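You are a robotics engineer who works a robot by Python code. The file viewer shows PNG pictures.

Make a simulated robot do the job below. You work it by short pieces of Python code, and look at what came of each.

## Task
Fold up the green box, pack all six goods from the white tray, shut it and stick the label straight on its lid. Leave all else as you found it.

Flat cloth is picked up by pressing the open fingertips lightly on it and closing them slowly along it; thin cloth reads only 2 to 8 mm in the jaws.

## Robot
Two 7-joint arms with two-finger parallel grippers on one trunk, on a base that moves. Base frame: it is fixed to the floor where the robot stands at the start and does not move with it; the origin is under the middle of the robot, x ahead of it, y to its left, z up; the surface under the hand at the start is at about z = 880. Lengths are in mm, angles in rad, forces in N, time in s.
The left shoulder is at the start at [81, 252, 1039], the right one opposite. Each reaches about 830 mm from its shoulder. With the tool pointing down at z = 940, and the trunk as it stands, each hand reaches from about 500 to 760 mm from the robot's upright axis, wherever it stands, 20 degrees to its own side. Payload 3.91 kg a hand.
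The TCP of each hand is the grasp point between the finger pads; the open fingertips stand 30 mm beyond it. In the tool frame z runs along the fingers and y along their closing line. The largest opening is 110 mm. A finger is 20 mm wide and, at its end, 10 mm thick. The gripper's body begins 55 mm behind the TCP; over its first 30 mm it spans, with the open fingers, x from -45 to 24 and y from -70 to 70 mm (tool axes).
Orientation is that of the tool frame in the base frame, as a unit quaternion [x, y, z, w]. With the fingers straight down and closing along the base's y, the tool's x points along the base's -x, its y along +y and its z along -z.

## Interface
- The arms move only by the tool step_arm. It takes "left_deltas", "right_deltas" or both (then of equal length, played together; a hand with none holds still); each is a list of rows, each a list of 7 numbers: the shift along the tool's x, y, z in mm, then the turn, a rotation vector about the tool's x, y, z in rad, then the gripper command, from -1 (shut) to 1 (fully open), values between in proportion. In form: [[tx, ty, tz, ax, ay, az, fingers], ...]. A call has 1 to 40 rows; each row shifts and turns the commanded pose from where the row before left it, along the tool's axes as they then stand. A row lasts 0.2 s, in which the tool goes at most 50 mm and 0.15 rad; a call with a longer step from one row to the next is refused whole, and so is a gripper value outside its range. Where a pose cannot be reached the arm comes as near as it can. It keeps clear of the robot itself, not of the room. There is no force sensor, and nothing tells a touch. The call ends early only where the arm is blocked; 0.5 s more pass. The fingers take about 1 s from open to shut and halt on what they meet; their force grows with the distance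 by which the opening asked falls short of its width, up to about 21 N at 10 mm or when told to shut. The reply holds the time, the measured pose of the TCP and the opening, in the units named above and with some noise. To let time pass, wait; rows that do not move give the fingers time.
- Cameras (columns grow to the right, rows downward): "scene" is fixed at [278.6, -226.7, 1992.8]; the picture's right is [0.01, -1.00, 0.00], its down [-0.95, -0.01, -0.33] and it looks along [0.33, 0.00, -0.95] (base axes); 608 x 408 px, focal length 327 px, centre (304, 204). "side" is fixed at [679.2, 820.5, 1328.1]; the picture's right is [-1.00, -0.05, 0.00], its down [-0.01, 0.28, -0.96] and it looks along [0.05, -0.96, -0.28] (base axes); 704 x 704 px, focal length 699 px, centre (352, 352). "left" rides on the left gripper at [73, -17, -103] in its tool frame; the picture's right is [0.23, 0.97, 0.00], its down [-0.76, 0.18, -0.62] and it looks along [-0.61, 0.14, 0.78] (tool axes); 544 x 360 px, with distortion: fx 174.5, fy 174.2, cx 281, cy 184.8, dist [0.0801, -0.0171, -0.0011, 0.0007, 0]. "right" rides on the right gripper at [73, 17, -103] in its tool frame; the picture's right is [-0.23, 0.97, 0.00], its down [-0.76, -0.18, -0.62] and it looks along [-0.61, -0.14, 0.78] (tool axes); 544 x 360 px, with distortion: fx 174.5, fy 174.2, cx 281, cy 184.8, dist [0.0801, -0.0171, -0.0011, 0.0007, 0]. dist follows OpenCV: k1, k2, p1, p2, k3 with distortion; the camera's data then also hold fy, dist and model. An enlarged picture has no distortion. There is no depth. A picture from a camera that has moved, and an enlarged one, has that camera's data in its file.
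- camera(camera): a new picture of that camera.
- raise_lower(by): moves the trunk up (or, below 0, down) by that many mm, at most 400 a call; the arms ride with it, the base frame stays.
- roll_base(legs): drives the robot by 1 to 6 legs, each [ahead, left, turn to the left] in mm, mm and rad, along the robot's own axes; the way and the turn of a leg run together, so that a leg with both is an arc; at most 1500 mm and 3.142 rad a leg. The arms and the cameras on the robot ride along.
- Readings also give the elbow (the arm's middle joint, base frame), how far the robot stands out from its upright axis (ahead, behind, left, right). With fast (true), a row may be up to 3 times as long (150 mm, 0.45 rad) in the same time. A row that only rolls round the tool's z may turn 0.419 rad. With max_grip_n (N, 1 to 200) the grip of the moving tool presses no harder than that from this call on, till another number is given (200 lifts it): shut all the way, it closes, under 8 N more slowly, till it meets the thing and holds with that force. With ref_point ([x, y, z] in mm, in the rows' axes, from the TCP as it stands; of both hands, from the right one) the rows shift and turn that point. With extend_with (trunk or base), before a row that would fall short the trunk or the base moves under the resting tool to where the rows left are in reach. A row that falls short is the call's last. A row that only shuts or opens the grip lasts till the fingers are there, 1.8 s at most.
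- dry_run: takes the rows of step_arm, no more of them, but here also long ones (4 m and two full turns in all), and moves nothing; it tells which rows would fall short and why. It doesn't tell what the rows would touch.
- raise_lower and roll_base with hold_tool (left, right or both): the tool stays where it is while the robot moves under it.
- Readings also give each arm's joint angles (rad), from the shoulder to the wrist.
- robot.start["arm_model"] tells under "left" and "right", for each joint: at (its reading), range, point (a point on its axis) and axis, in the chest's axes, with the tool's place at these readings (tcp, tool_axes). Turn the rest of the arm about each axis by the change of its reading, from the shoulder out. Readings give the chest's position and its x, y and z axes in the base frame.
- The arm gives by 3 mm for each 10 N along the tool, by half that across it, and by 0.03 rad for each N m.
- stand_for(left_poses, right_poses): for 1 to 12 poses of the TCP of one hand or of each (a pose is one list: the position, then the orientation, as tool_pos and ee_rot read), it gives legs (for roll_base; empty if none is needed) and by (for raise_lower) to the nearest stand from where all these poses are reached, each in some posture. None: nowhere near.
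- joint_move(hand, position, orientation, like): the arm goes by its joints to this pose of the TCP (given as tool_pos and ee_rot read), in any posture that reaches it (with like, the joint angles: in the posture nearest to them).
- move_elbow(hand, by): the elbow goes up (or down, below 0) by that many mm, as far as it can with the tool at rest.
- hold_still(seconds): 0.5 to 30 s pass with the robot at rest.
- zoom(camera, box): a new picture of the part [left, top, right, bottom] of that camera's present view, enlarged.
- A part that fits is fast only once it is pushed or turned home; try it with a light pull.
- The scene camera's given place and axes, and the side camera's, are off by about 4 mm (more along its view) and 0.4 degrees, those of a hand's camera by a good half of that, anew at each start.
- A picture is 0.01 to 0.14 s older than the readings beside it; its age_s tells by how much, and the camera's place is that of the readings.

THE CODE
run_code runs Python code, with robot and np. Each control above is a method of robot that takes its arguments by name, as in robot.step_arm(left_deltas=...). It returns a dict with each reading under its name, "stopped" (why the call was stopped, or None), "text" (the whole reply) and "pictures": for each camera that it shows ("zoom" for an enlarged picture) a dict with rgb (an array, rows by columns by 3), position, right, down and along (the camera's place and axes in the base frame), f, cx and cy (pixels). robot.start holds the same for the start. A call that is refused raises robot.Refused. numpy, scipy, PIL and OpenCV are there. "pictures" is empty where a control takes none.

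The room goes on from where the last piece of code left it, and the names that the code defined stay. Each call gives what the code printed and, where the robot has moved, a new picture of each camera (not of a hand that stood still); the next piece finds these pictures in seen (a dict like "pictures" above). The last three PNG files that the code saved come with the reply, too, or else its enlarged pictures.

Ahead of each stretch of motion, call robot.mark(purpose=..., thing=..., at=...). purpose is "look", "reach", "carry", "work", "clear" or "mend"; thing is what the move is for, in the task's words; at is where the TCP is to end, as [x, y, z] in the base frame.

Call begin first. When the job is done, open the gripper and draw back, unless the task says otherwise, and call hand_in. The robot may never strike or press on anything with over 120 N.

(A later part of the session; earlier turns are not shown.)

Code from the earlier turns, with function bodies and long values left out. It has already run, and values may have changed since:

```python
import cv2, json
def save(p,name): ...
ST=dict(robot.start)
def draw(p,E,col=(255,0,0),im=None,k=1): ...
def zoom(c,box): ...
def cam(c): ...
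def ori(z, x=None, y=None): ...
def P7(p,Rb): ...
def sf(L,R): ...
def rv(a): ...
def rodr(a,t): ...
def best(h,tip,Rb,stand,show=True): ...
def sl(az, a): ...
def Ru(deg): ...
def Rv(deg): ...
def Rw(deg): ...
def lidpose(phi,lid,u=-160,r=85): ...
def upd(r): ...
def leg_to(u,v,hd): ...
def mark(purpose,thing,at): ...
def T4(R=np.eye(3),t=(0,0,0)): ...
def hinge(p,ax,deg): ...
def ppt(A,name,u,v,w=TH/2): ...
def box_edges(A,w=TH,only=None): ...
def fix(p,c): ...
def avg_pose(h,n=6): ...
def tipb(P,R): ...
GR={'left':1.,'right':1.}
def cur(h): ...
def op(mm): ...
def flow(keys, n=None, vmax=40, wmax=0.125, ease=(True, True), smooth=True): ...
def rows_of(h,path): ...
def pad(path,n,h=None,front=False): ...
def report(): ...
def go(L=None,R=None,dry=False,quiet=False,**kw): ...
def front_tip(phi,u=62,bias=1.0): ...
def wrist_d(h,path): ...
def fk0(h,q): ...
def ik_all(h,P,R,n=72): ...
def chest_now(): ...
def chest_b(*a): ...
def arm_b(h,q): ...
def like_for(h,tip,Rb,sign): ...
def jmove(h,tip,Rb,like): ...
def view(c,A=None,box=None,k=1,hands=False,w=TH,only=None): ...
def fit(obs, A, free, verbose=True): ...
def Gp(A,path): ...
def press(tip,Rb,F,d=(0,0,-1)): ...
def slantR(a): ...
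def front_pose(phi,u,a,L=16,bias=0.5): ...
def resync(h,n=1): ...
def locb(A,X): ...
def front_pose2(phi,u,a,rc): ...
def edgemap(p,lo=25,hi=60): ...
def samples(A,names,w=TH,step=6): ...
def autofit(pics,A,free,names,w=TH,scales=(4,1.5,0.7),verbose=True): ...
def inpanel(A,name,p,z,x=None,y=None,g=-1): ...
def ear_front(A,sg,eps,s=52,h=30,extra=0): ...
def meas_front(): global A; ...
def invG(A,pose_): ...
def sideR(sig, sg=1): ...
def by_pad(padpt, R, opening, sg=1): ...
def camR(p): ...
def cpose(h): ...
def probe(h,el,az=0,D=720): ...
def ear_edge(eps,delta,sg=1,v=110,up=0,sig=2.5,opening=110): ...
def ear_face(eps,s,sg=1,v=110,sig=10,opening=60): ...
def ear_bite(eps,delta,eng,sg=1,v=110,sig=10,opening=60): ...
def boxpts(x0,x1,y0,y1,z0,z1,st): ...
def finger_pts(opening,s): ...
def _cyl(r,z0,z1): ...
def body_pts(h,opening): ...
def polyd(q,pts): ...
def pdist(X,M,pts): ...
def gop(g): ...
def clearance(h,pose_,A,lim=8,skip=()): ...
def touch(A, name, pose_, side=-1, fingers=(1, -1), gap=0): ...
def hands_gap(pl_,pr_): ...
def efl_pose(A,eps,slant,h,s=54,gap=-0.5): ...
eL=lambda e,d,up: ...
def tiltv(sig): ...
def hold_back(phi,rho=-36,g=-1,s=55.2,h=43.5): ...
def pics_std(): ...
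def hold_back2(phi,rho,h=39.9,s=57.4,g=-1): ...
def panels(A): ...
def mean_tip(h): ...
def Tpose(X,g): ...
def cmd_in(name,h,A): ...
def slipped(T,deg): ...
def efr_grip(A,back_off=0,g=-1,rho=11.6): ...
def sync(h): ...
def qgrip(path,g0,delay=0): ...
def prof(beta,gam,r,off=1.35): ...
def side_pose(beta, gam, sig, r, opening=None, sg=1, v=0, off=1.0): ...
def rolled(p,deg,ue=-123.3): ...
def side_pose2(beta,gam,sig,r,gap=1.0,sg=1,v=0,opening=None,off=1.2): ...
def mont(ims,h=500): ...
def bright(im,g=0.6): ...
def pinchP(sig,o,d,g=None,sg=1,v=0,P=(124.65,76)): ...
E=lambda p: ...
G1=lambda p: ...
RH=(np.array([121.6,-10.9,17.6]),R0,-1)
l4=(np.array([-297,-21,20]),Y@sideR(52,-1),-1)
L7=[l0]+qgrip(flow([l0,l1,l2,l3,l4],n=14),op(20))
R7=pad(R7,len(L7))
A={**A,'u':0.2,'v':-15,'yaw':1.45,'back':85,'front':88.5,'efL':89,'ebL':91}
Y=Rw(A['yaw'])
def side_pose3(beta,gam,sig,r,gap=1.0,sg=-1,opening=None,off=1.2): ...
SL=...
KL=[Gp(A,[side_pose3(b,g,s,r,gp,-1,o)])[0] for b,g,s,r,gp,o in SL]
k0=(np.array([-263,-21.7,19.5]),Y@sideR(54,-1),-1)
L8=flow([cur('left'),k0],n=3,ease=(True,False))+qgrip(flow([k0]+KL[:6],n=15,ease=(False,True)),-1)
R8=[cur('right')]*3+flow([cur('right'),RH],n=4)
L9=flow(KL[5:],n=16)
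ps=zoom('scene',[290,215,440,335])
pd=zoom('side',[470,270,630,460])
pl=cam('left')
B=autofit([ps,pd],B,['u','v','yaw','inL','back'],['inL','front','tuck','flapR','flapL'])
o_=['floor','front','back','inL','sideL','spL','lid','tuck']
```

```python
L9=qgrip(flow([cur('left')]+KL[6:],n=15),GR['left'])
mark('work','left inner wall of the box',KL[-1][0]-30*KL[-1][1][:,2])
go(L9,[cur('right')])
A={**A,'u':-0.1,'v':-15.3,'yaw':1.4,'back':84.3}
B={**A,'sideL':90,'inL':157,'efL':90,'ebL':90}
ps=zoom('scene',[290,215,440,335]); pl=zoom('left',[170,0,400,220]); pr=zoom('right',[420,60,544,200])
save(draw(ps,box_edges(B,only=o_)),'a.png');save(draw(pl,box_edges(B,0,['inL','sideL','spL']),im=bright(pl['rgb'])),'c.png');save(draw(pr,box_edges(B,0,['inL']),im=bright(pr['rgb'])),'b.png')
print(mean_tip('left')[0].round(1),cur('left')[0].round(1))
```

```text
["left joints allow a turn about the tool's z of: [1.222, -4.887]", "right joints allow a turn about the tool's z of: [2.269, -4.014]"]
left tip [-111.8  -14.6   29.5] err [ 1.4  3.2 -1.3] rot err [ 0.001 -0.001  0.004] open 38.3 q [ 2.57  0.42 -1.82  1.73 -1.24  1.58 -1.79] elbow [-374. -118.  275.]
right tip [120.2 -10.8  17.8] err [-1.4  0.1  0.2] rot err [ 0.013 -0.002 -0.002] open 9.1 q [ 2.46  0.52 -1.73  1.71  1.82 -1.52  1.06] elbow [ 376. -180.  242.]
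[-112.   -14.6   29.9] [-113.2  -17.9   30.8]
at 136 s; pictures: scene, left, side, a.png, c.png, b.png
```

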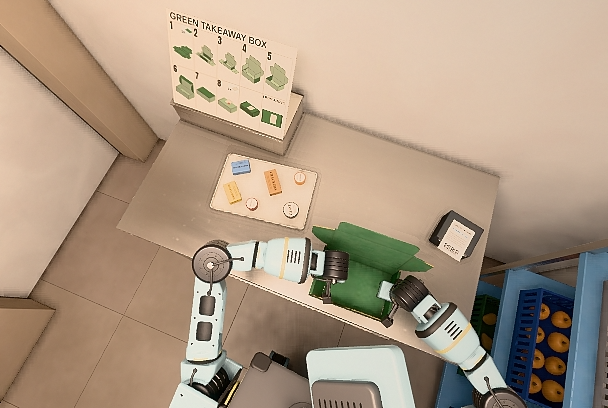

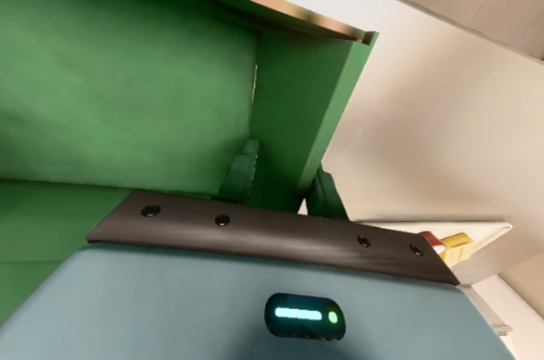

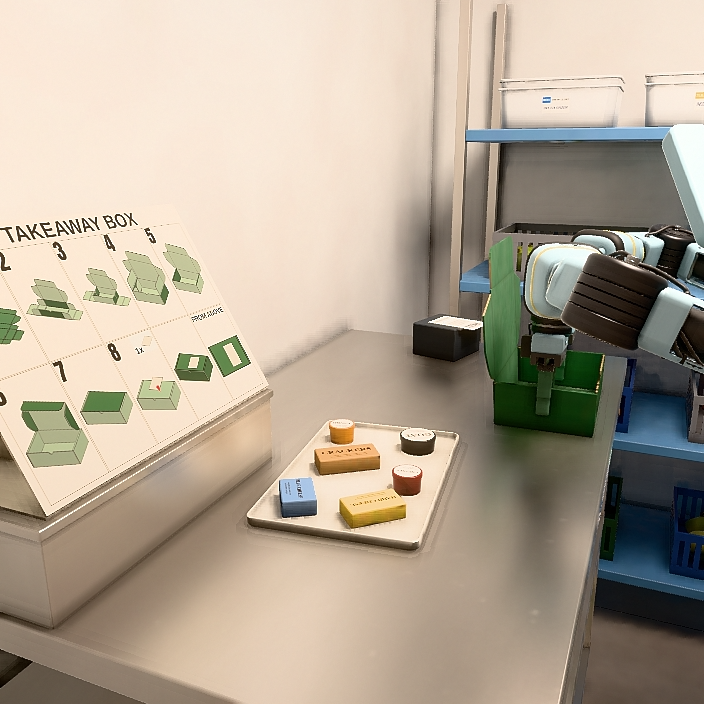

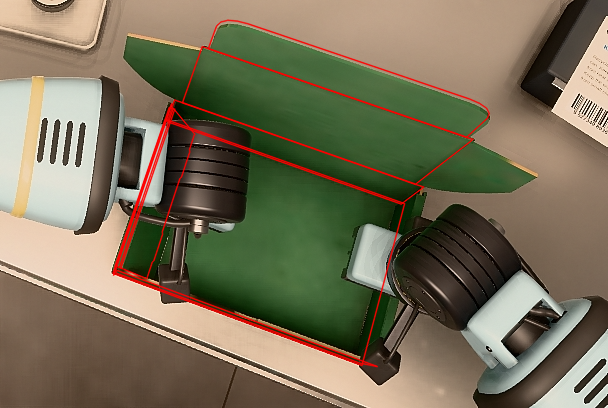

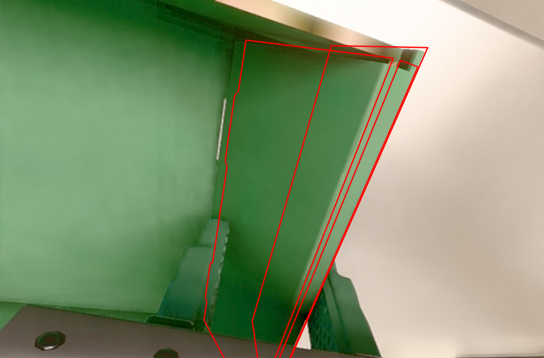

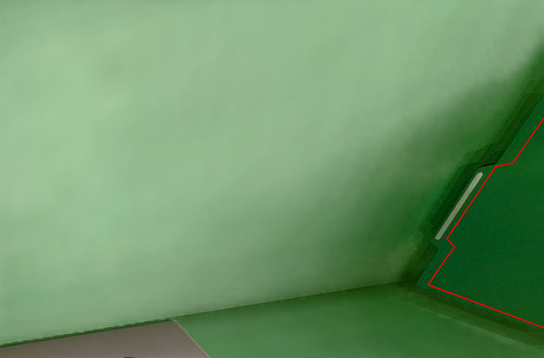

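```python
eL=np.array([-1.0,0,0.0])
G2=lambda p:(lambda q:(q[0]+eL,q[1],q[2]))(Gp(A,[p])[0])
b1=G2(pinchP(-8,38,45.5,sg=-1));b2=G2(pinchP(-8,15,47,sg=-1));b3=G2(pinchP(0,8,47,-1,sg=-1))
print(b1[0].round(1),cur('left')[0].round(1))
L10=[(p[0],p[1],g) for p,g in zip(flow([cur('left'),b2],n=4,ease=(False,False)),(op(31),op(24),op(17),op(9)))]
L10+=[(p[0],p[1],-1) for p in flow([b2,b3],n=3,ease=(False,False))]
mark('work','left inner wall of the box',b3[0]-30*b3[1][:,2]-[0,0,7])
go(L10,[cur('right')])
pa=zoom('right',[490,90,544,180]); pb=zoom('left',[260,10,400,130])
if ST['left_opening']<10.5:
    t0,R0,_=cur('left')
    go([(t0-[0,0,d],R0,g) for d,g in ((1,op(4.3)),(4,op(4.3)),(7,op(4.3)),(9,op(4.3)),(11,-1),(14,-1),(16,-1))],[cur('right')])
pc=zoom('right',[490,90,544,180]); pe=zoom('left',[260,10,400,130])
save(mont([bright(pa['rgb']),bright(pc['rgb'])],700),'a.png');save(mont([bright(pb['rgb']),bright(pe['rgb'])],600),'b.png')
pf=zoom('left',[0,60,110,200]);save(bright(pf['rgb']),'c.png')
```

```text
[-113.2  -18.    28.3] [-113.2  -17.9   30.8]
["left joints allow a turn about the tool's z of: [1.222, -5.061]", "right joints allow a turn about the tool's z of: [2.269, -4.014]"]
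left tip [-121.6  -15.4   31.7] err [0.1 2.9 2.7] rot err [ 0.004  0.001 -0.001] open 8.6 q [ 2.54  0.54 -1.79  1.8  -1.25  1.48 -1.82] elbow [-409. -126.  270.]
right tip [119.  -10.4  17.2] err [-2.6  0.5 -0.4] rot err [0.012 0.    0.   ] open 9.1 q [ 2.45  0.52 -1.73  1.71  1.81 -1.52  1.06] elbow [ 376. -182.  244.]
["left joints allow a turn about the tool's z of: [1.222, -5.061]", "right joints allow a turn about the tool's z of: [2.269, -4.014]"]
left tip [-120.8  -15.9   24.2] err [ 0.9  2.4 11.2] rot err [ 0.007 -0.003 -0.003] open 9.0 q [ 2.53  0.54 -1.79  1.81 -1.27  1.47 -1.81] elbow [-409. -126.  266.]
right tip [119.  -10.4  17.2] err [-2.6  0.5 -0.4] rot err [0.012 0.    0.   ] open 9.1 q [ 2.45  0.52 -1.73  1.71  1.81 -1.52  1.06] elbow [ 379. -183.  245.]
at 139 s; pictures: scene, left, side, b.png, c.png
```

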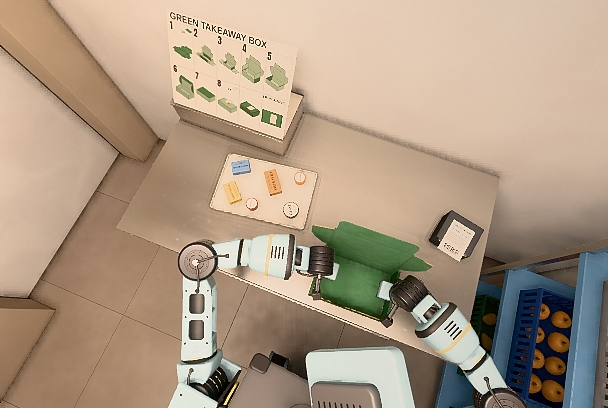

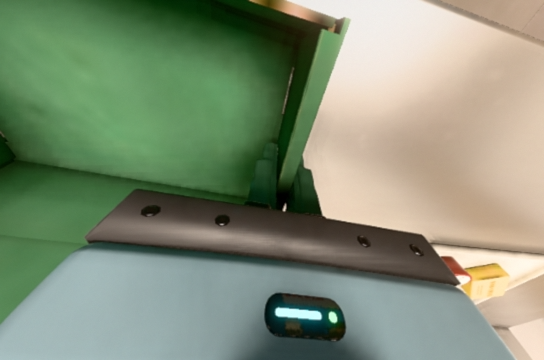

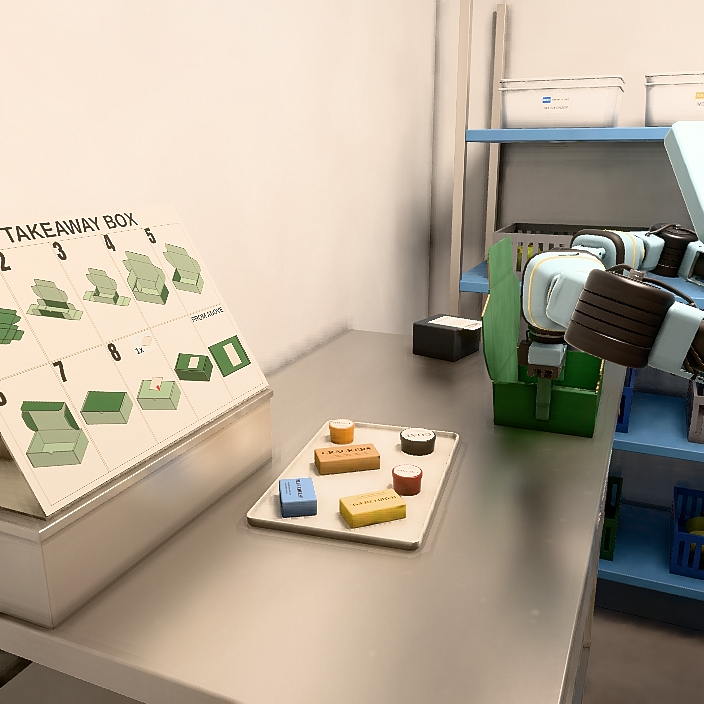

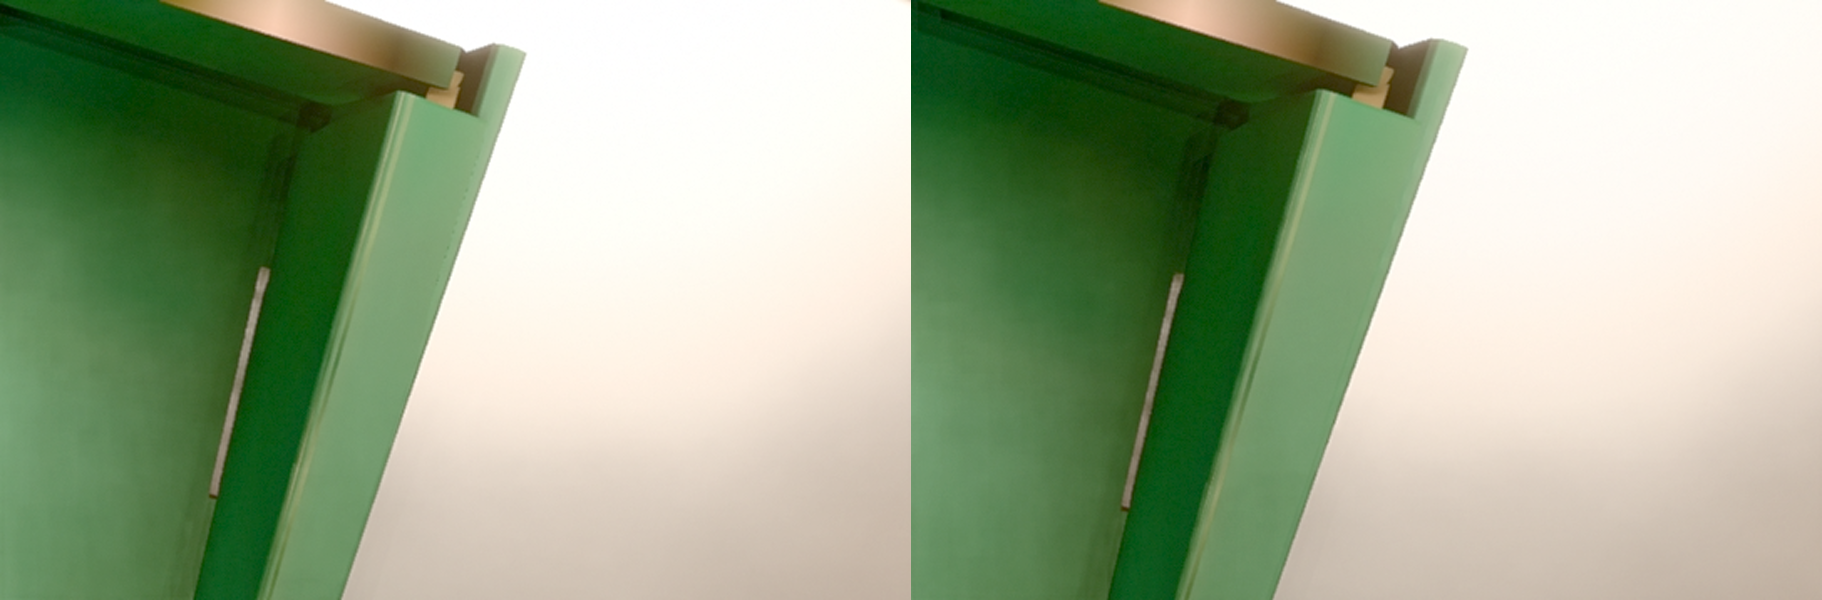

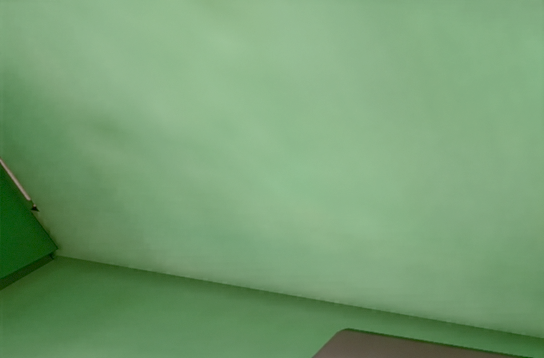

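```python
pc=zoom('right',[514,100,544,145]);pf=zoom('left',[0,115,30,160]);p3=zoom('side',[505,335,565,395])
save(mont([bright(pa['rgb']),bright(pc['rgb']),bright(pf['rgb'])],500),'a.png')
ps=zoom('scene',[300,255,400,325]);save(bright(ps['rgb']),'b.png')
import os;print(os.getcwd())
```

```text
/workdir/runs/start0
at 139 s; pictures: b.png
```

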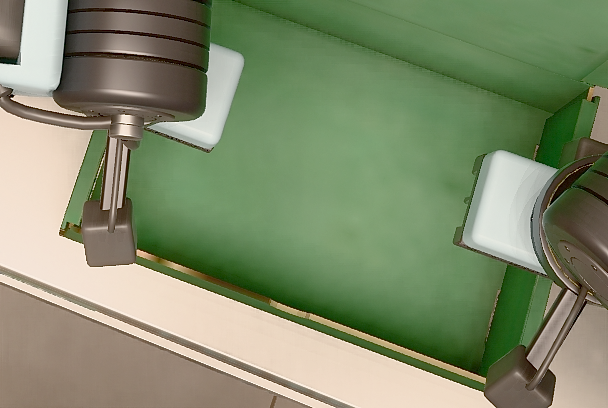

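```python
print(pa['rgb'].shape,pc['rgb'].shape)
save(np.concatenate([bright(pa['rgb']),bright(pc['rgb']),bright(pf['rgb'])],1),'a.png')
```

```text
(358, 544, 3) (358, 544, 3)
at 139 s; pictures: a.png
```

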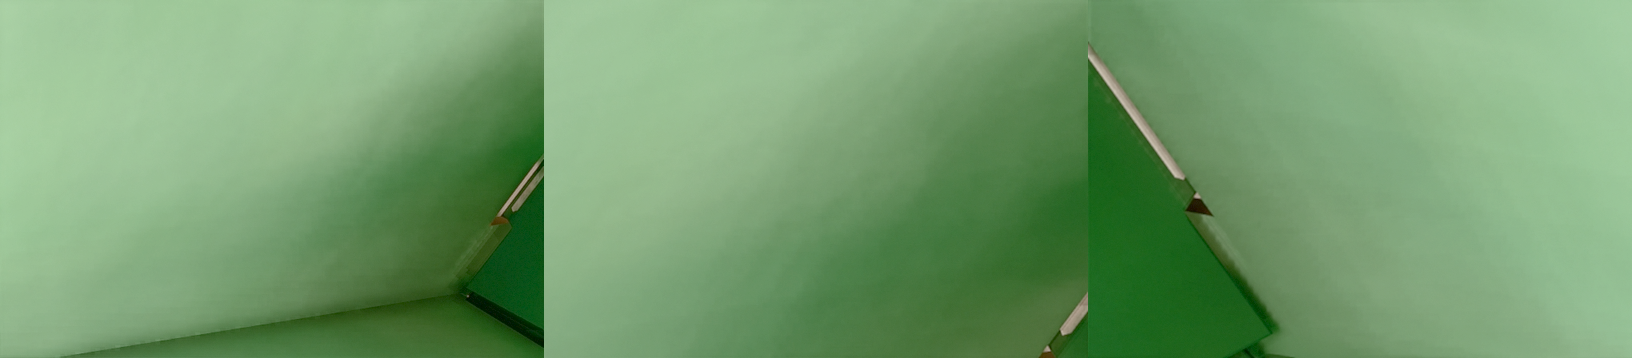

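```python
A={**A,'sideL':90,'inL':180,'efL':90,'ebL':90}
pf=zoom('left',[0,112,60,152]);pc=zoom('right',[484,104,544,144])
pr=zoom('right',[245,55,305,95]);pl=zoom('left',[260,70,320,110])
im=np.concatenate([np.concatenate([bright(pf['rgb']),bright(pc['rgb'])],1),np.concatenate([bright(pr['rgb']),bright(pl['rgb'])],1)],0)
save(cv2.resize(im,None,fx=1.5,fy=1.5,interpolation=cv2.INTER_CUBIC),'a.png')
```

```text
at 139 s; pictures: a.png
```

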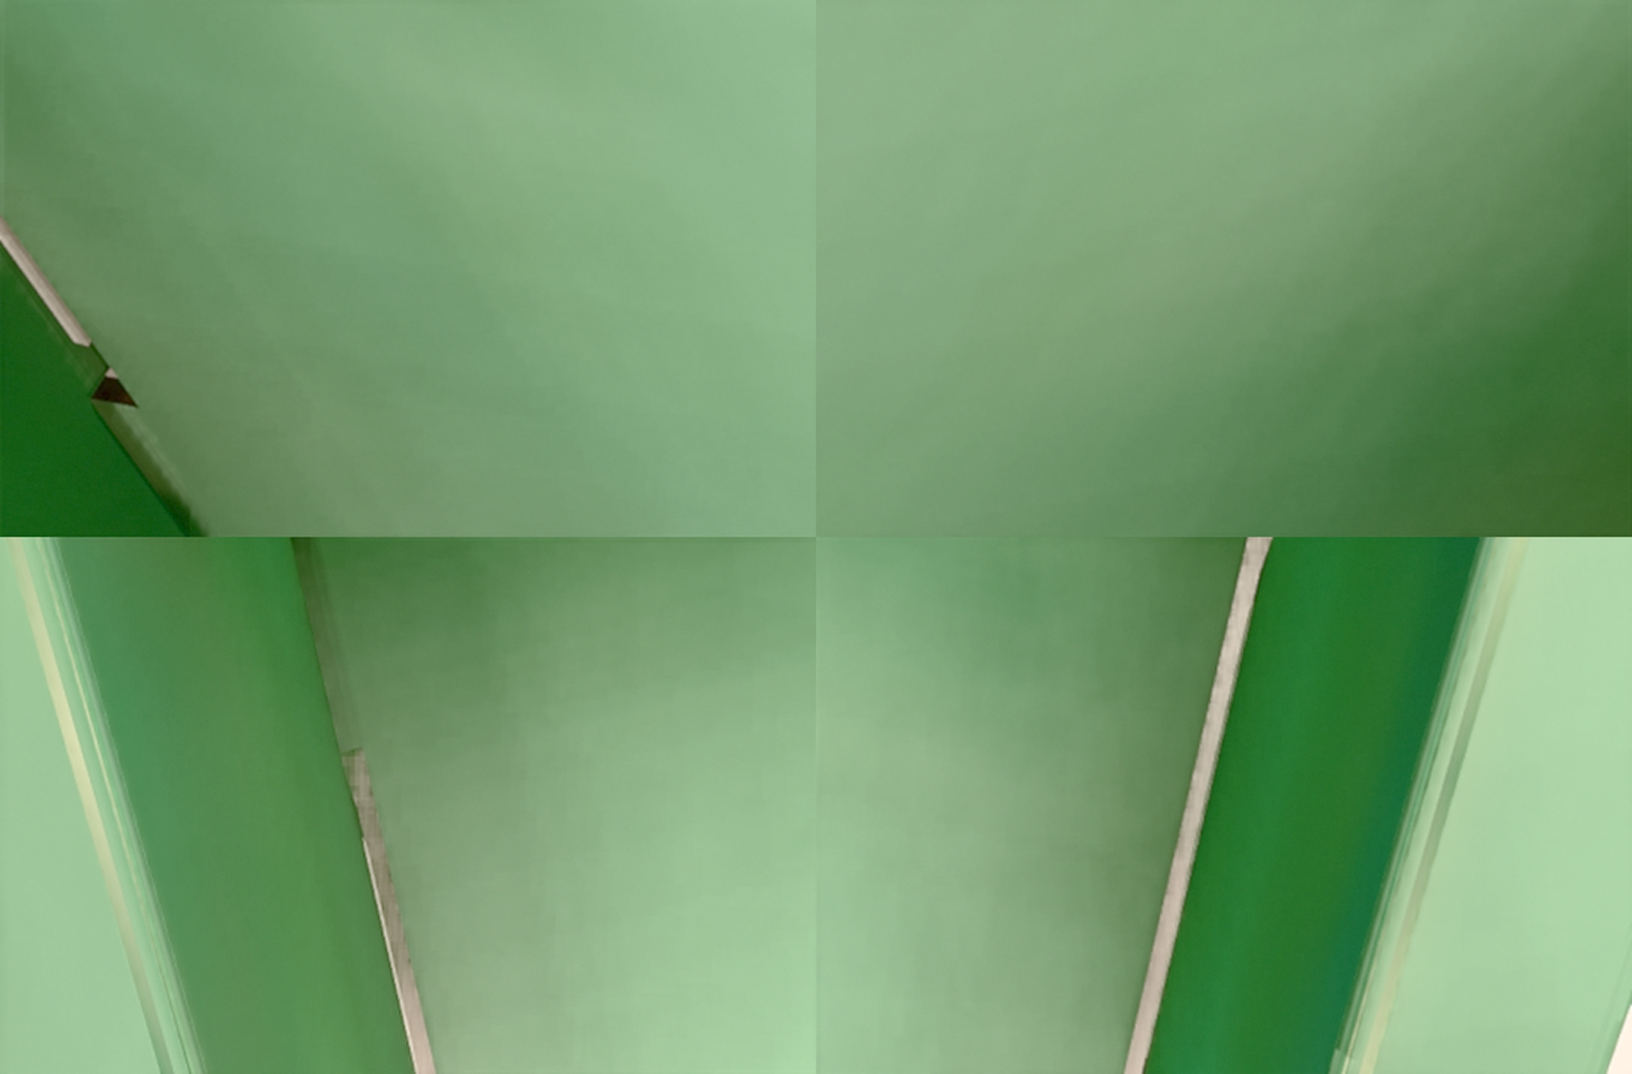

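```python
t0,R0,_=cur('right')
mark('clear','right side wall of the box',t0-30*R0[:,2])
tl,Rl,_=cur('left')
go([(tl+[0,0,6],Rl,-1)],[(t0-[0,0,2],R0,op(5)),(t0-[0,0,3],R0,op(9)),(t0-[0,0,3],R0,op(13)),(t0-[0,0,3],R0,op(18))])
pf=zoom('left',[0,112,60,152]);pr=zoom('right',[190,10,370,130])
save(np.concatenate([bright(pf['rgb']),bright(pr['rgb'])],1),'a.png')
```

```text
["left joints allow a turn about the tool's z of: [1.222, -5.061]", "right joints allow a turn about the tool's z of: [2.269, -4.014]"]
left tip [-120.6  -15.8   24.1] err [1.1 2.4 5.1] rot err [ 0.009 -0.002 -0.003] open 8.9 q [ 2.53  0.54 -1.79  1.81 -1.27  1.47 -1.81] elbow [-409. -126.  266.]
right tip [119.8 -10.2  12.8] err [-1.8  0.7 -1.8] rot err [ 0.004 -0.001 -0.002] open 17.9 q [ 2.44  0.52 -1.74  1.71  1.81 -1.52  1.06] elbow [ 378. -179.  241.]
at 140 s; pictures: scene, right, side, a.png
```

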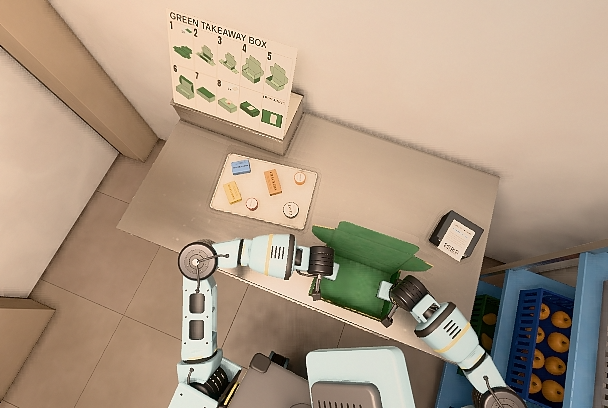

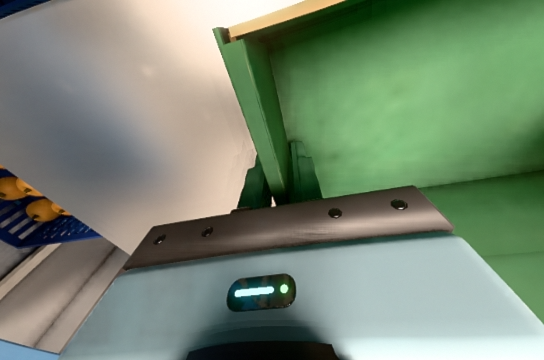

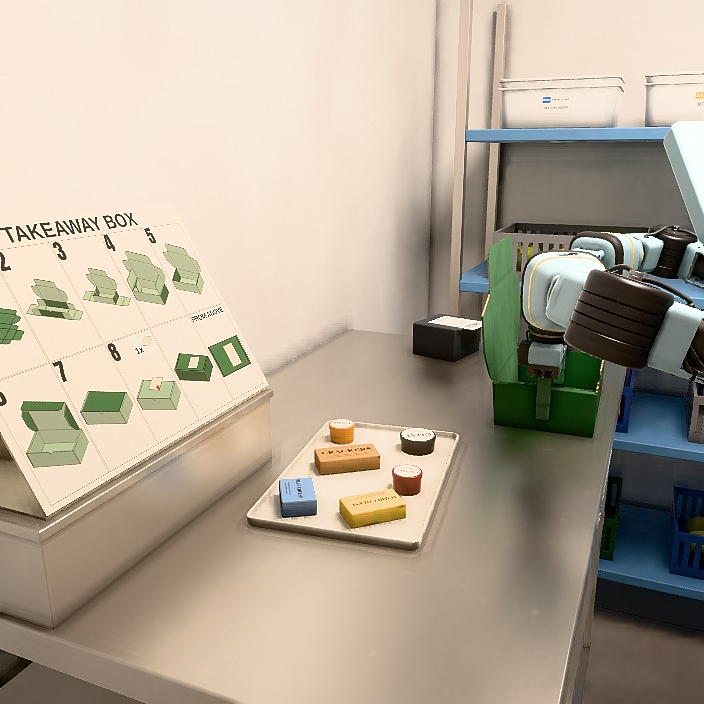

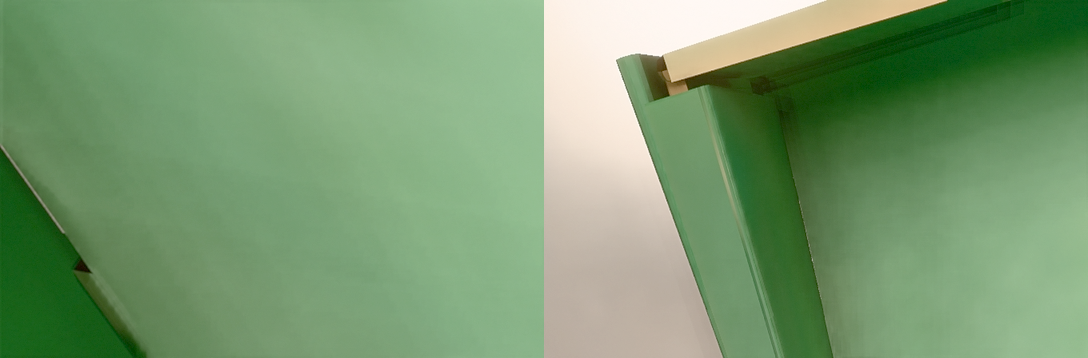

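```python
Y=Rw(A['yaw']);t0,R0,_=cur('right')
r1=(np.array([121.4,-10.9,84]),Y@sideR(-3),op(18));r2=(np.array([115.2,-11,86]),Y@sideR(-8),-1)
r3=(np.array([115.2,-11,78]),Y@sideR(-8),-1);r4=(np.array([115.2,-11,70]),Y@sideR(-8),-1)
R11=flow([cur('right'),r1],n=4)+[((r1[0]+r2[0])/2+[0,0,3],Y@sideR(-6),op(6)),r2,r3,((r3[0]+r4[0])/2,r3[1],-1),r4,r4]
mark('work','top of the right inner wall',r3[0]-30*r3[1][:,2])
go([cur('left')],R11)
pf2=zoom('left',[0,112,60,152]);pr2=zoom('right',[190,10,370,160])
save(np.concatenate([bright(pf['rgb']),bright(pf2['rgb']),bright(pr2['rgb'])],1),'a.png')
pd=zoom('side',[505,325,625,445]);save(bright(pd['rgb']),'b.png')
```

```text
["left joints allow a turn about the tool's z of: [1.222, -5.061]", "right joints allow a turn about the tool's z of: [2.094, -4.014]"]
left tip [-120.6  -15.8   24.1] err [1.1 2.4 5.1] rot err [ 0.009 -0.002 -0.003] open 8.9 q [ 2.53  0.54 -1.79  1.81 -1.27  1.47 -1.82] elbow [-414. -125.  264.]
right tip [113.5 -10.4  74.2] err [-1.7  0.6  4.2] rot err [ 0.007 -0.005 -0.005] open 0.1 q [ 2.56  0.4  -1.72  1.61  1.87 -1.7   1.07] elbow [ 339. -176.  280.]
at 142 s; pictures: scene, right, side, a.png, b.png
```

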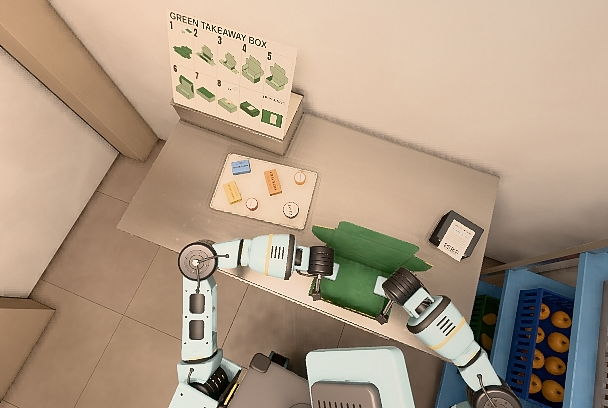

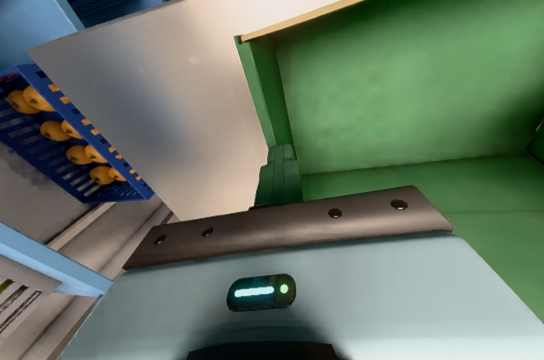

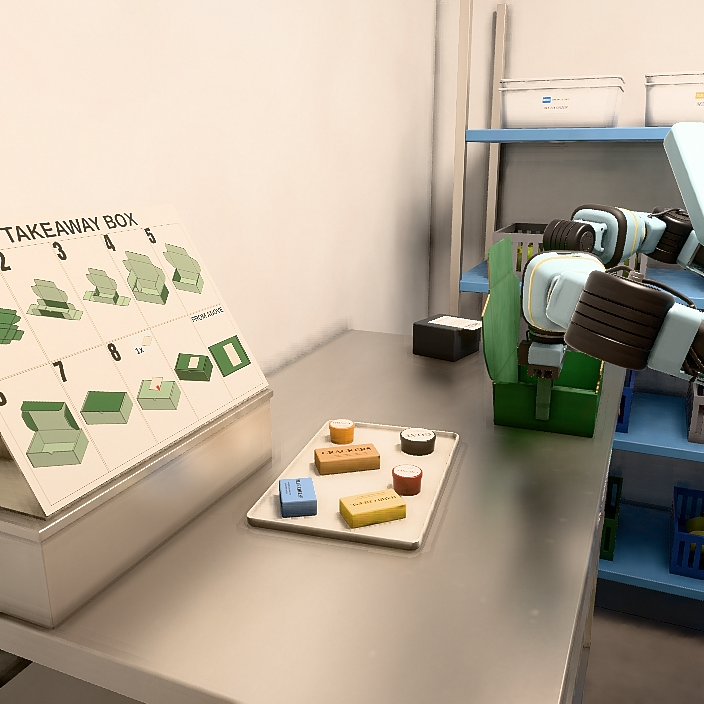

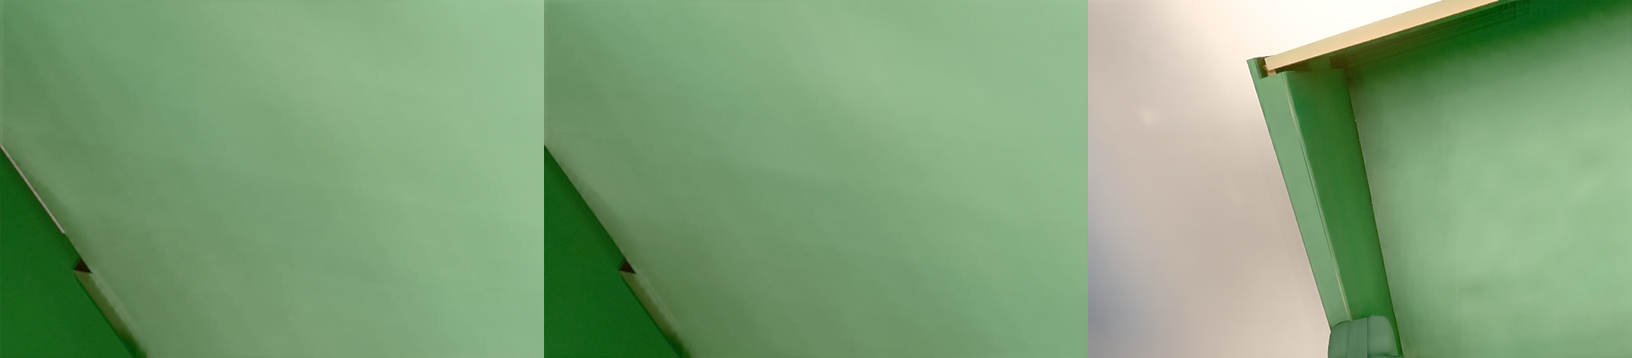

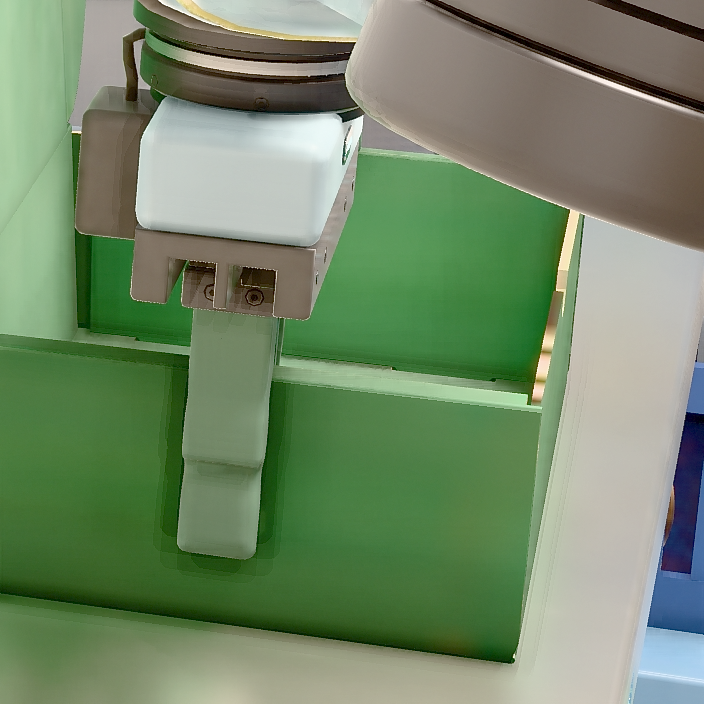

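```python
tl,Rl,_=cur('left');tr,Rr_,_=cur('right')
mark('clear','left side wall of the box',tl-30*Rl[:,2])
go([(tl-[0,0,d],Rl,op(o)) for d,o in ((0,5),(0,9),(0,13),(0,18))],[(tr-[0,0,2],Rr_,-1),(tr-[0,0,3.5],Rr_,-1)])
pf3=zoom('left',[0,112,60,152]);pl=zoom('left',[220,10,400,130]);pc=zoom('right',[454,95,544,155])
save(np.concatenate([bright(pf3['rgb']),bright(pl['rgb']),bright(pc['rgb'])],1),'a.png')
```

```text
["left joints allow a turn about the tool's z of: [1.222, -5.061]", "right joints allow a turn about the tool's z of: [2.094, -4.014]"]
left tip [-120.3  -16.1   17.9] err [ 1.5  2.1 -1.1] rot err [ 0.004  0.003 -0.001] open 18.7 q [ 2.52  0.54 -1.8   1.81 -1.28  1.47 -1.81] elbow [-410. -123.  263.]
right tip [111.5  -9.8  72.9] err [-3.7  1.2  6.4] rot err [ 0.007 -0.007 -0.005] open 0.1 q [ 2.56  0.4  -1.72  1.61  1.86 -1.7   1.07] elbow [ 339. -176.  280.]
at 144 s; pictures: scene, left, side, a.png
```

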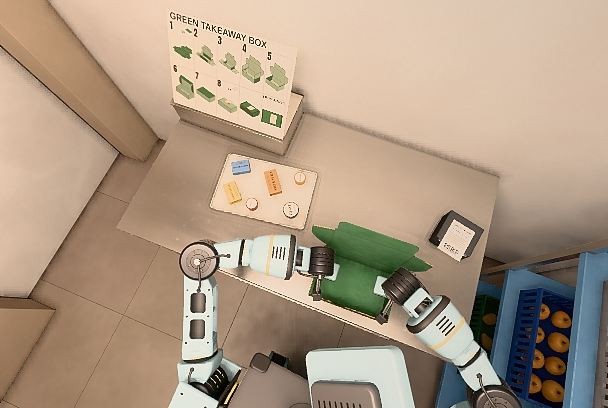

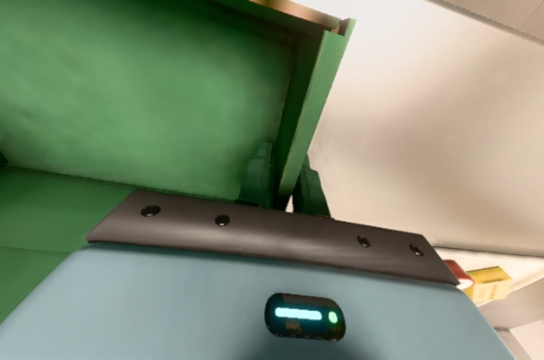

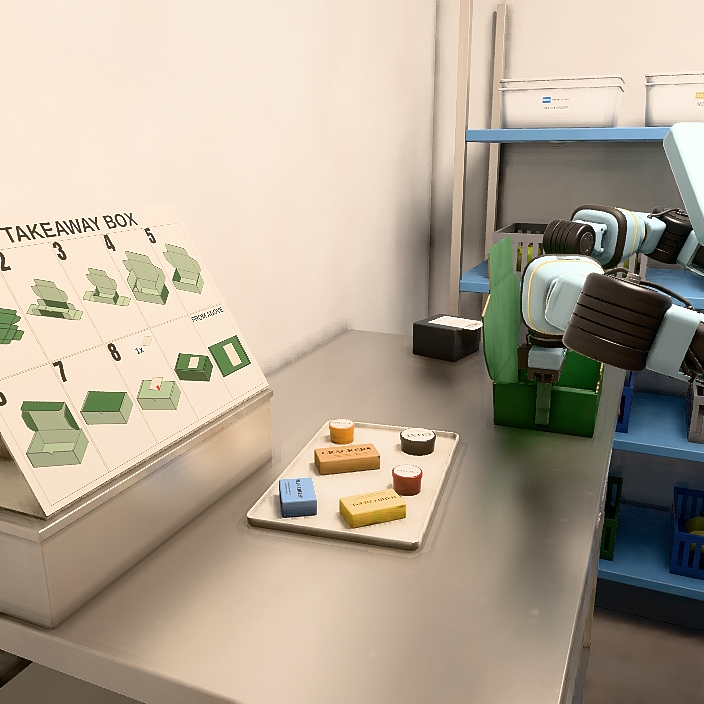

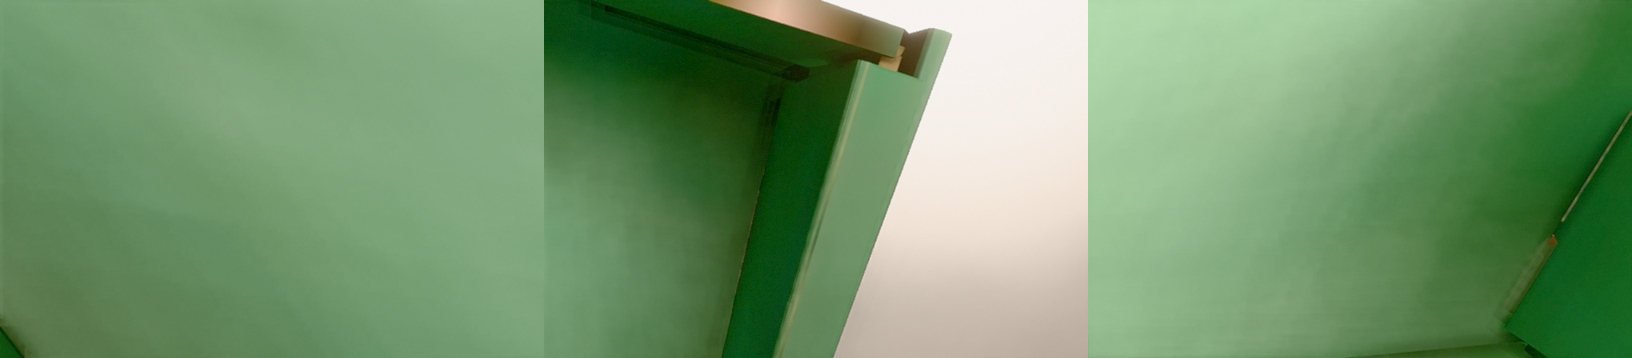

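```python
tl,Rl,_=cur('left');tr,Rr_,_=cur('right')
l1=(np.array([-121.7,-18.3,85]),Y@sideR(-3,-1),op(18));l2=(np.array([-116.5,-18.3,86]),Y@sideR(-8,-1),-1)
l3=(np.array([-116.8,-18.3,78]),l2[1],-1);l4=(np.array([-117.5,-18.3,69]),l2[1],-1)
L11=flow([cur('left'),l1],n=4)+[((l1[0]+l2[0])/2+[0,0,3],Y@sideR(-6,-1),op(6)),l2,l3,((l3[0]+l4[0])/2,l3[1],-1),l4,l4]
mark('work','top of the left inner wall',l3[0]-30*l3[1][:,2])
go(L11,[(tr+[0,0,3],Rr_,-1),(tr+[0,0,6],Rr_,-1)])
pf3=zoom('left',[0,95,90,155]);pl=zoom('left',[220,10,400,130]);pc=zoom('right',[454,95,544,155])
save(np.concatenate([bright(pf3['rgb']),bright(pl['rgb']),bright(pc['rgb'])],1),'a.png')
pd=zoom('side',[490,335,610,455]);save(bright(pd['rgb']),'b.png')
```

```text
["left joints allow a turn about the tool's z of: [1.222, -4.887]", "right joints allow a turn about the tool's z of: [2.094, -4.014]"]
left tip [-116.6  -16.2   77.5] err [0.9 2.1 8.5] rot err [ 0.007 -0.002  0.   ] open 0.0 q [ 2.62  0.43 -1.77  1.69 -1.2   1.66 -1.82] elbow [-375. -124.  296.]
right tip [114.4 -10.3  75.2] err [-0.8  0.7  2.7] rot err [ 0.007 -0.005 -0.005] open 0.1 q [ 2.56  0.4  -1.72  1.61  1.86 -1.7   1.07] elbow [ 339. -176.  280.]
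at 146 s; pictures: scene, left, side, a.png, b.png
```

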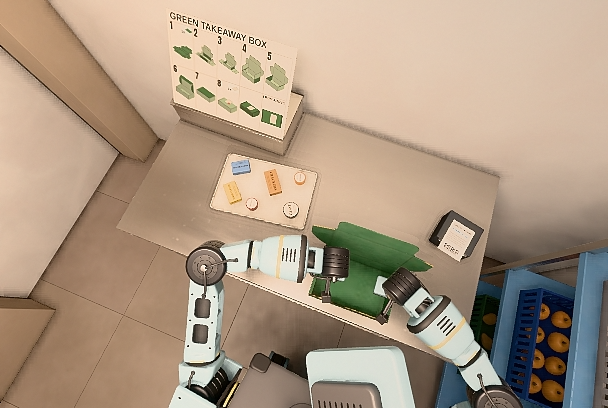

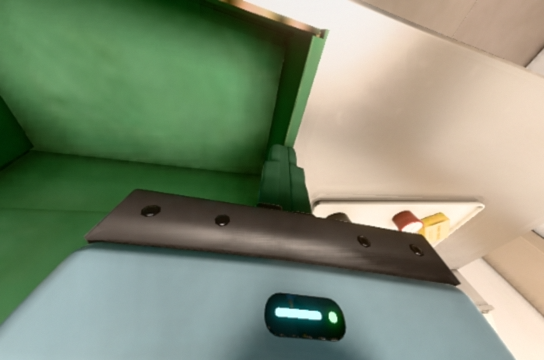

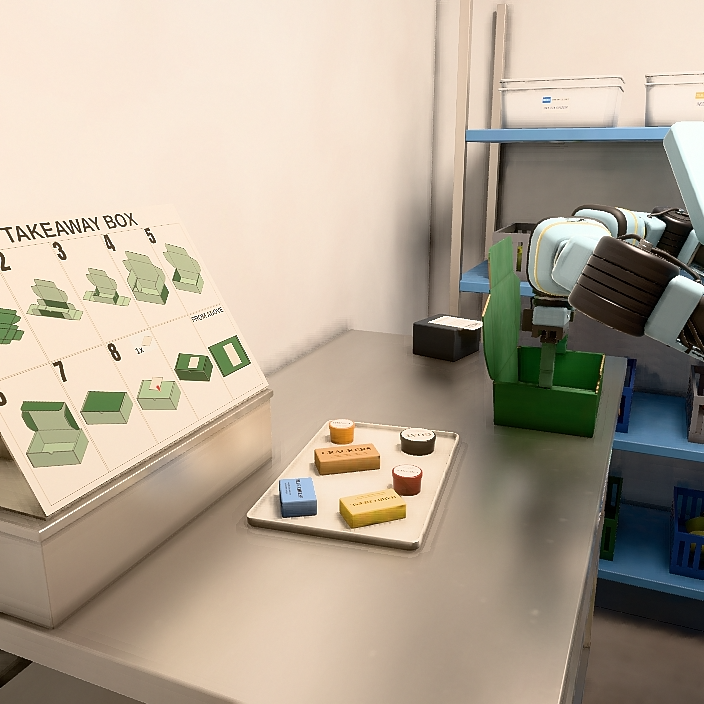

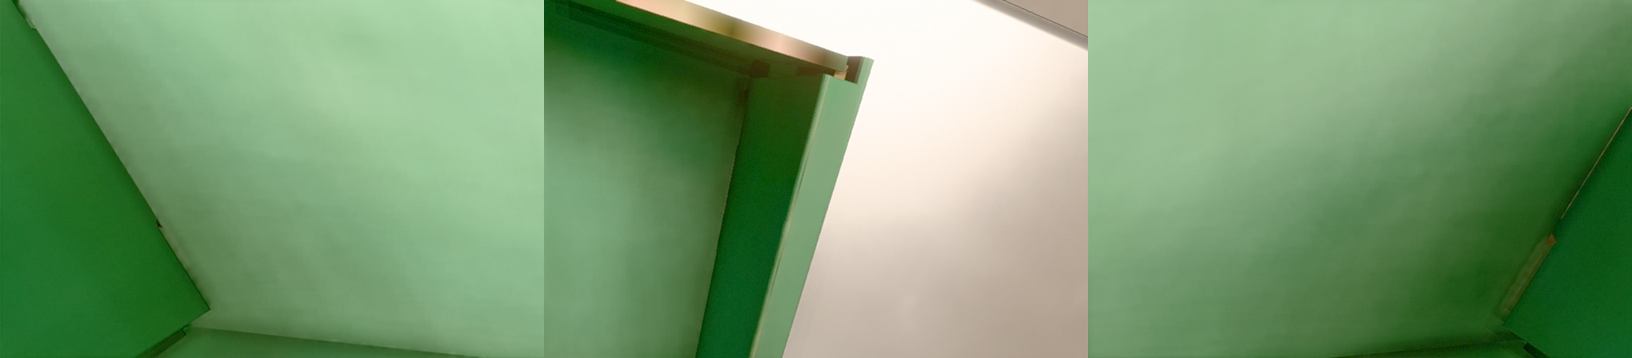

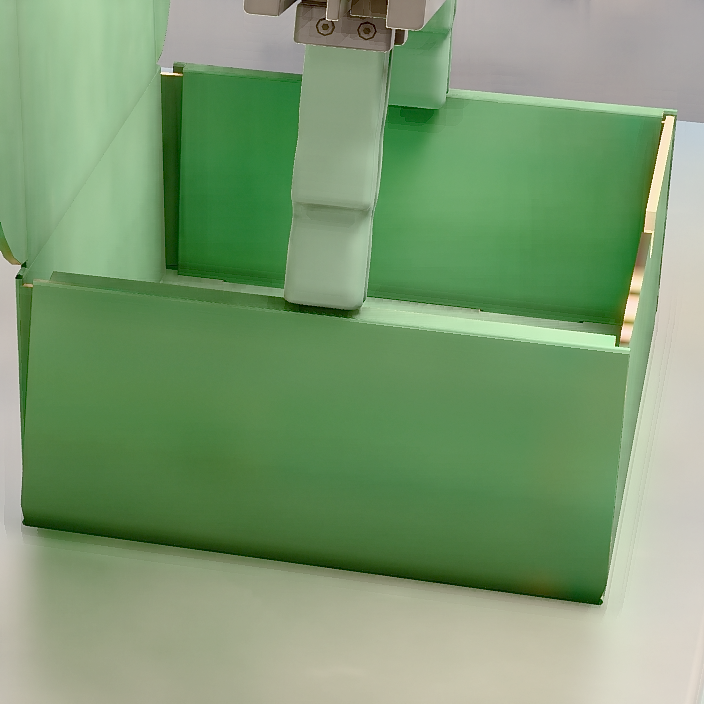

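```python
tl,Rl,_=cur('left')
L12=[(np.array([-116.5,-18.3,80]),Rl,-1),(np.array([-113.2,-18.3,80]),Rl,-1),(np.array([-113.4,-18.3,75]),Rl,-1),(np.array([-114.3,-18.3,70]),Rl,-1),(np.array([-114.8,-18.3,68]),Rl,-1)]
mark('work','top of the left inner wall',np.array([-113,-16,105]))
go(L12,[cur('right')])
pc2=zoom('right',[454,95,544,155]);pf3=zoom('left',[0,95,90,155])
save(np.concatenate([bright(pf3['rgb']),bright(pc['rgb']),bright(pc2['rgb'])],1),'a.png')
pd=zoom('side',[490,335,610,455]);save(bright(pd['rgb']),'b.png')
```

```text
["left joints allow a turn about the tool's z of: [1.222, -4.887]", "right joints allow a turn about the tool's z of: [2.094, -4.014]"]
left tip [-113.3  -16.4   74. ] err [1.5 1.9 6. ] rot err [ 0.003 -0.003 -0.001] open 0.0 q [ 2.63  0.42 -1.79  1.68 -1.18  1.64 -1.82] elbow [-373. -125.  297.]
right tip [114.4 -10.5  75.2] err [-0.8  0.5  2.7] rot err [ 0.007 -0.005 -0.005] open 0.1 q [ 2.56  0.4  -1.72  1.61  1.87 -1.7   1.07] elbow [ 341. -178.  277.]
at 147 s; pictures: scene, left, side, a.png, b.png
```

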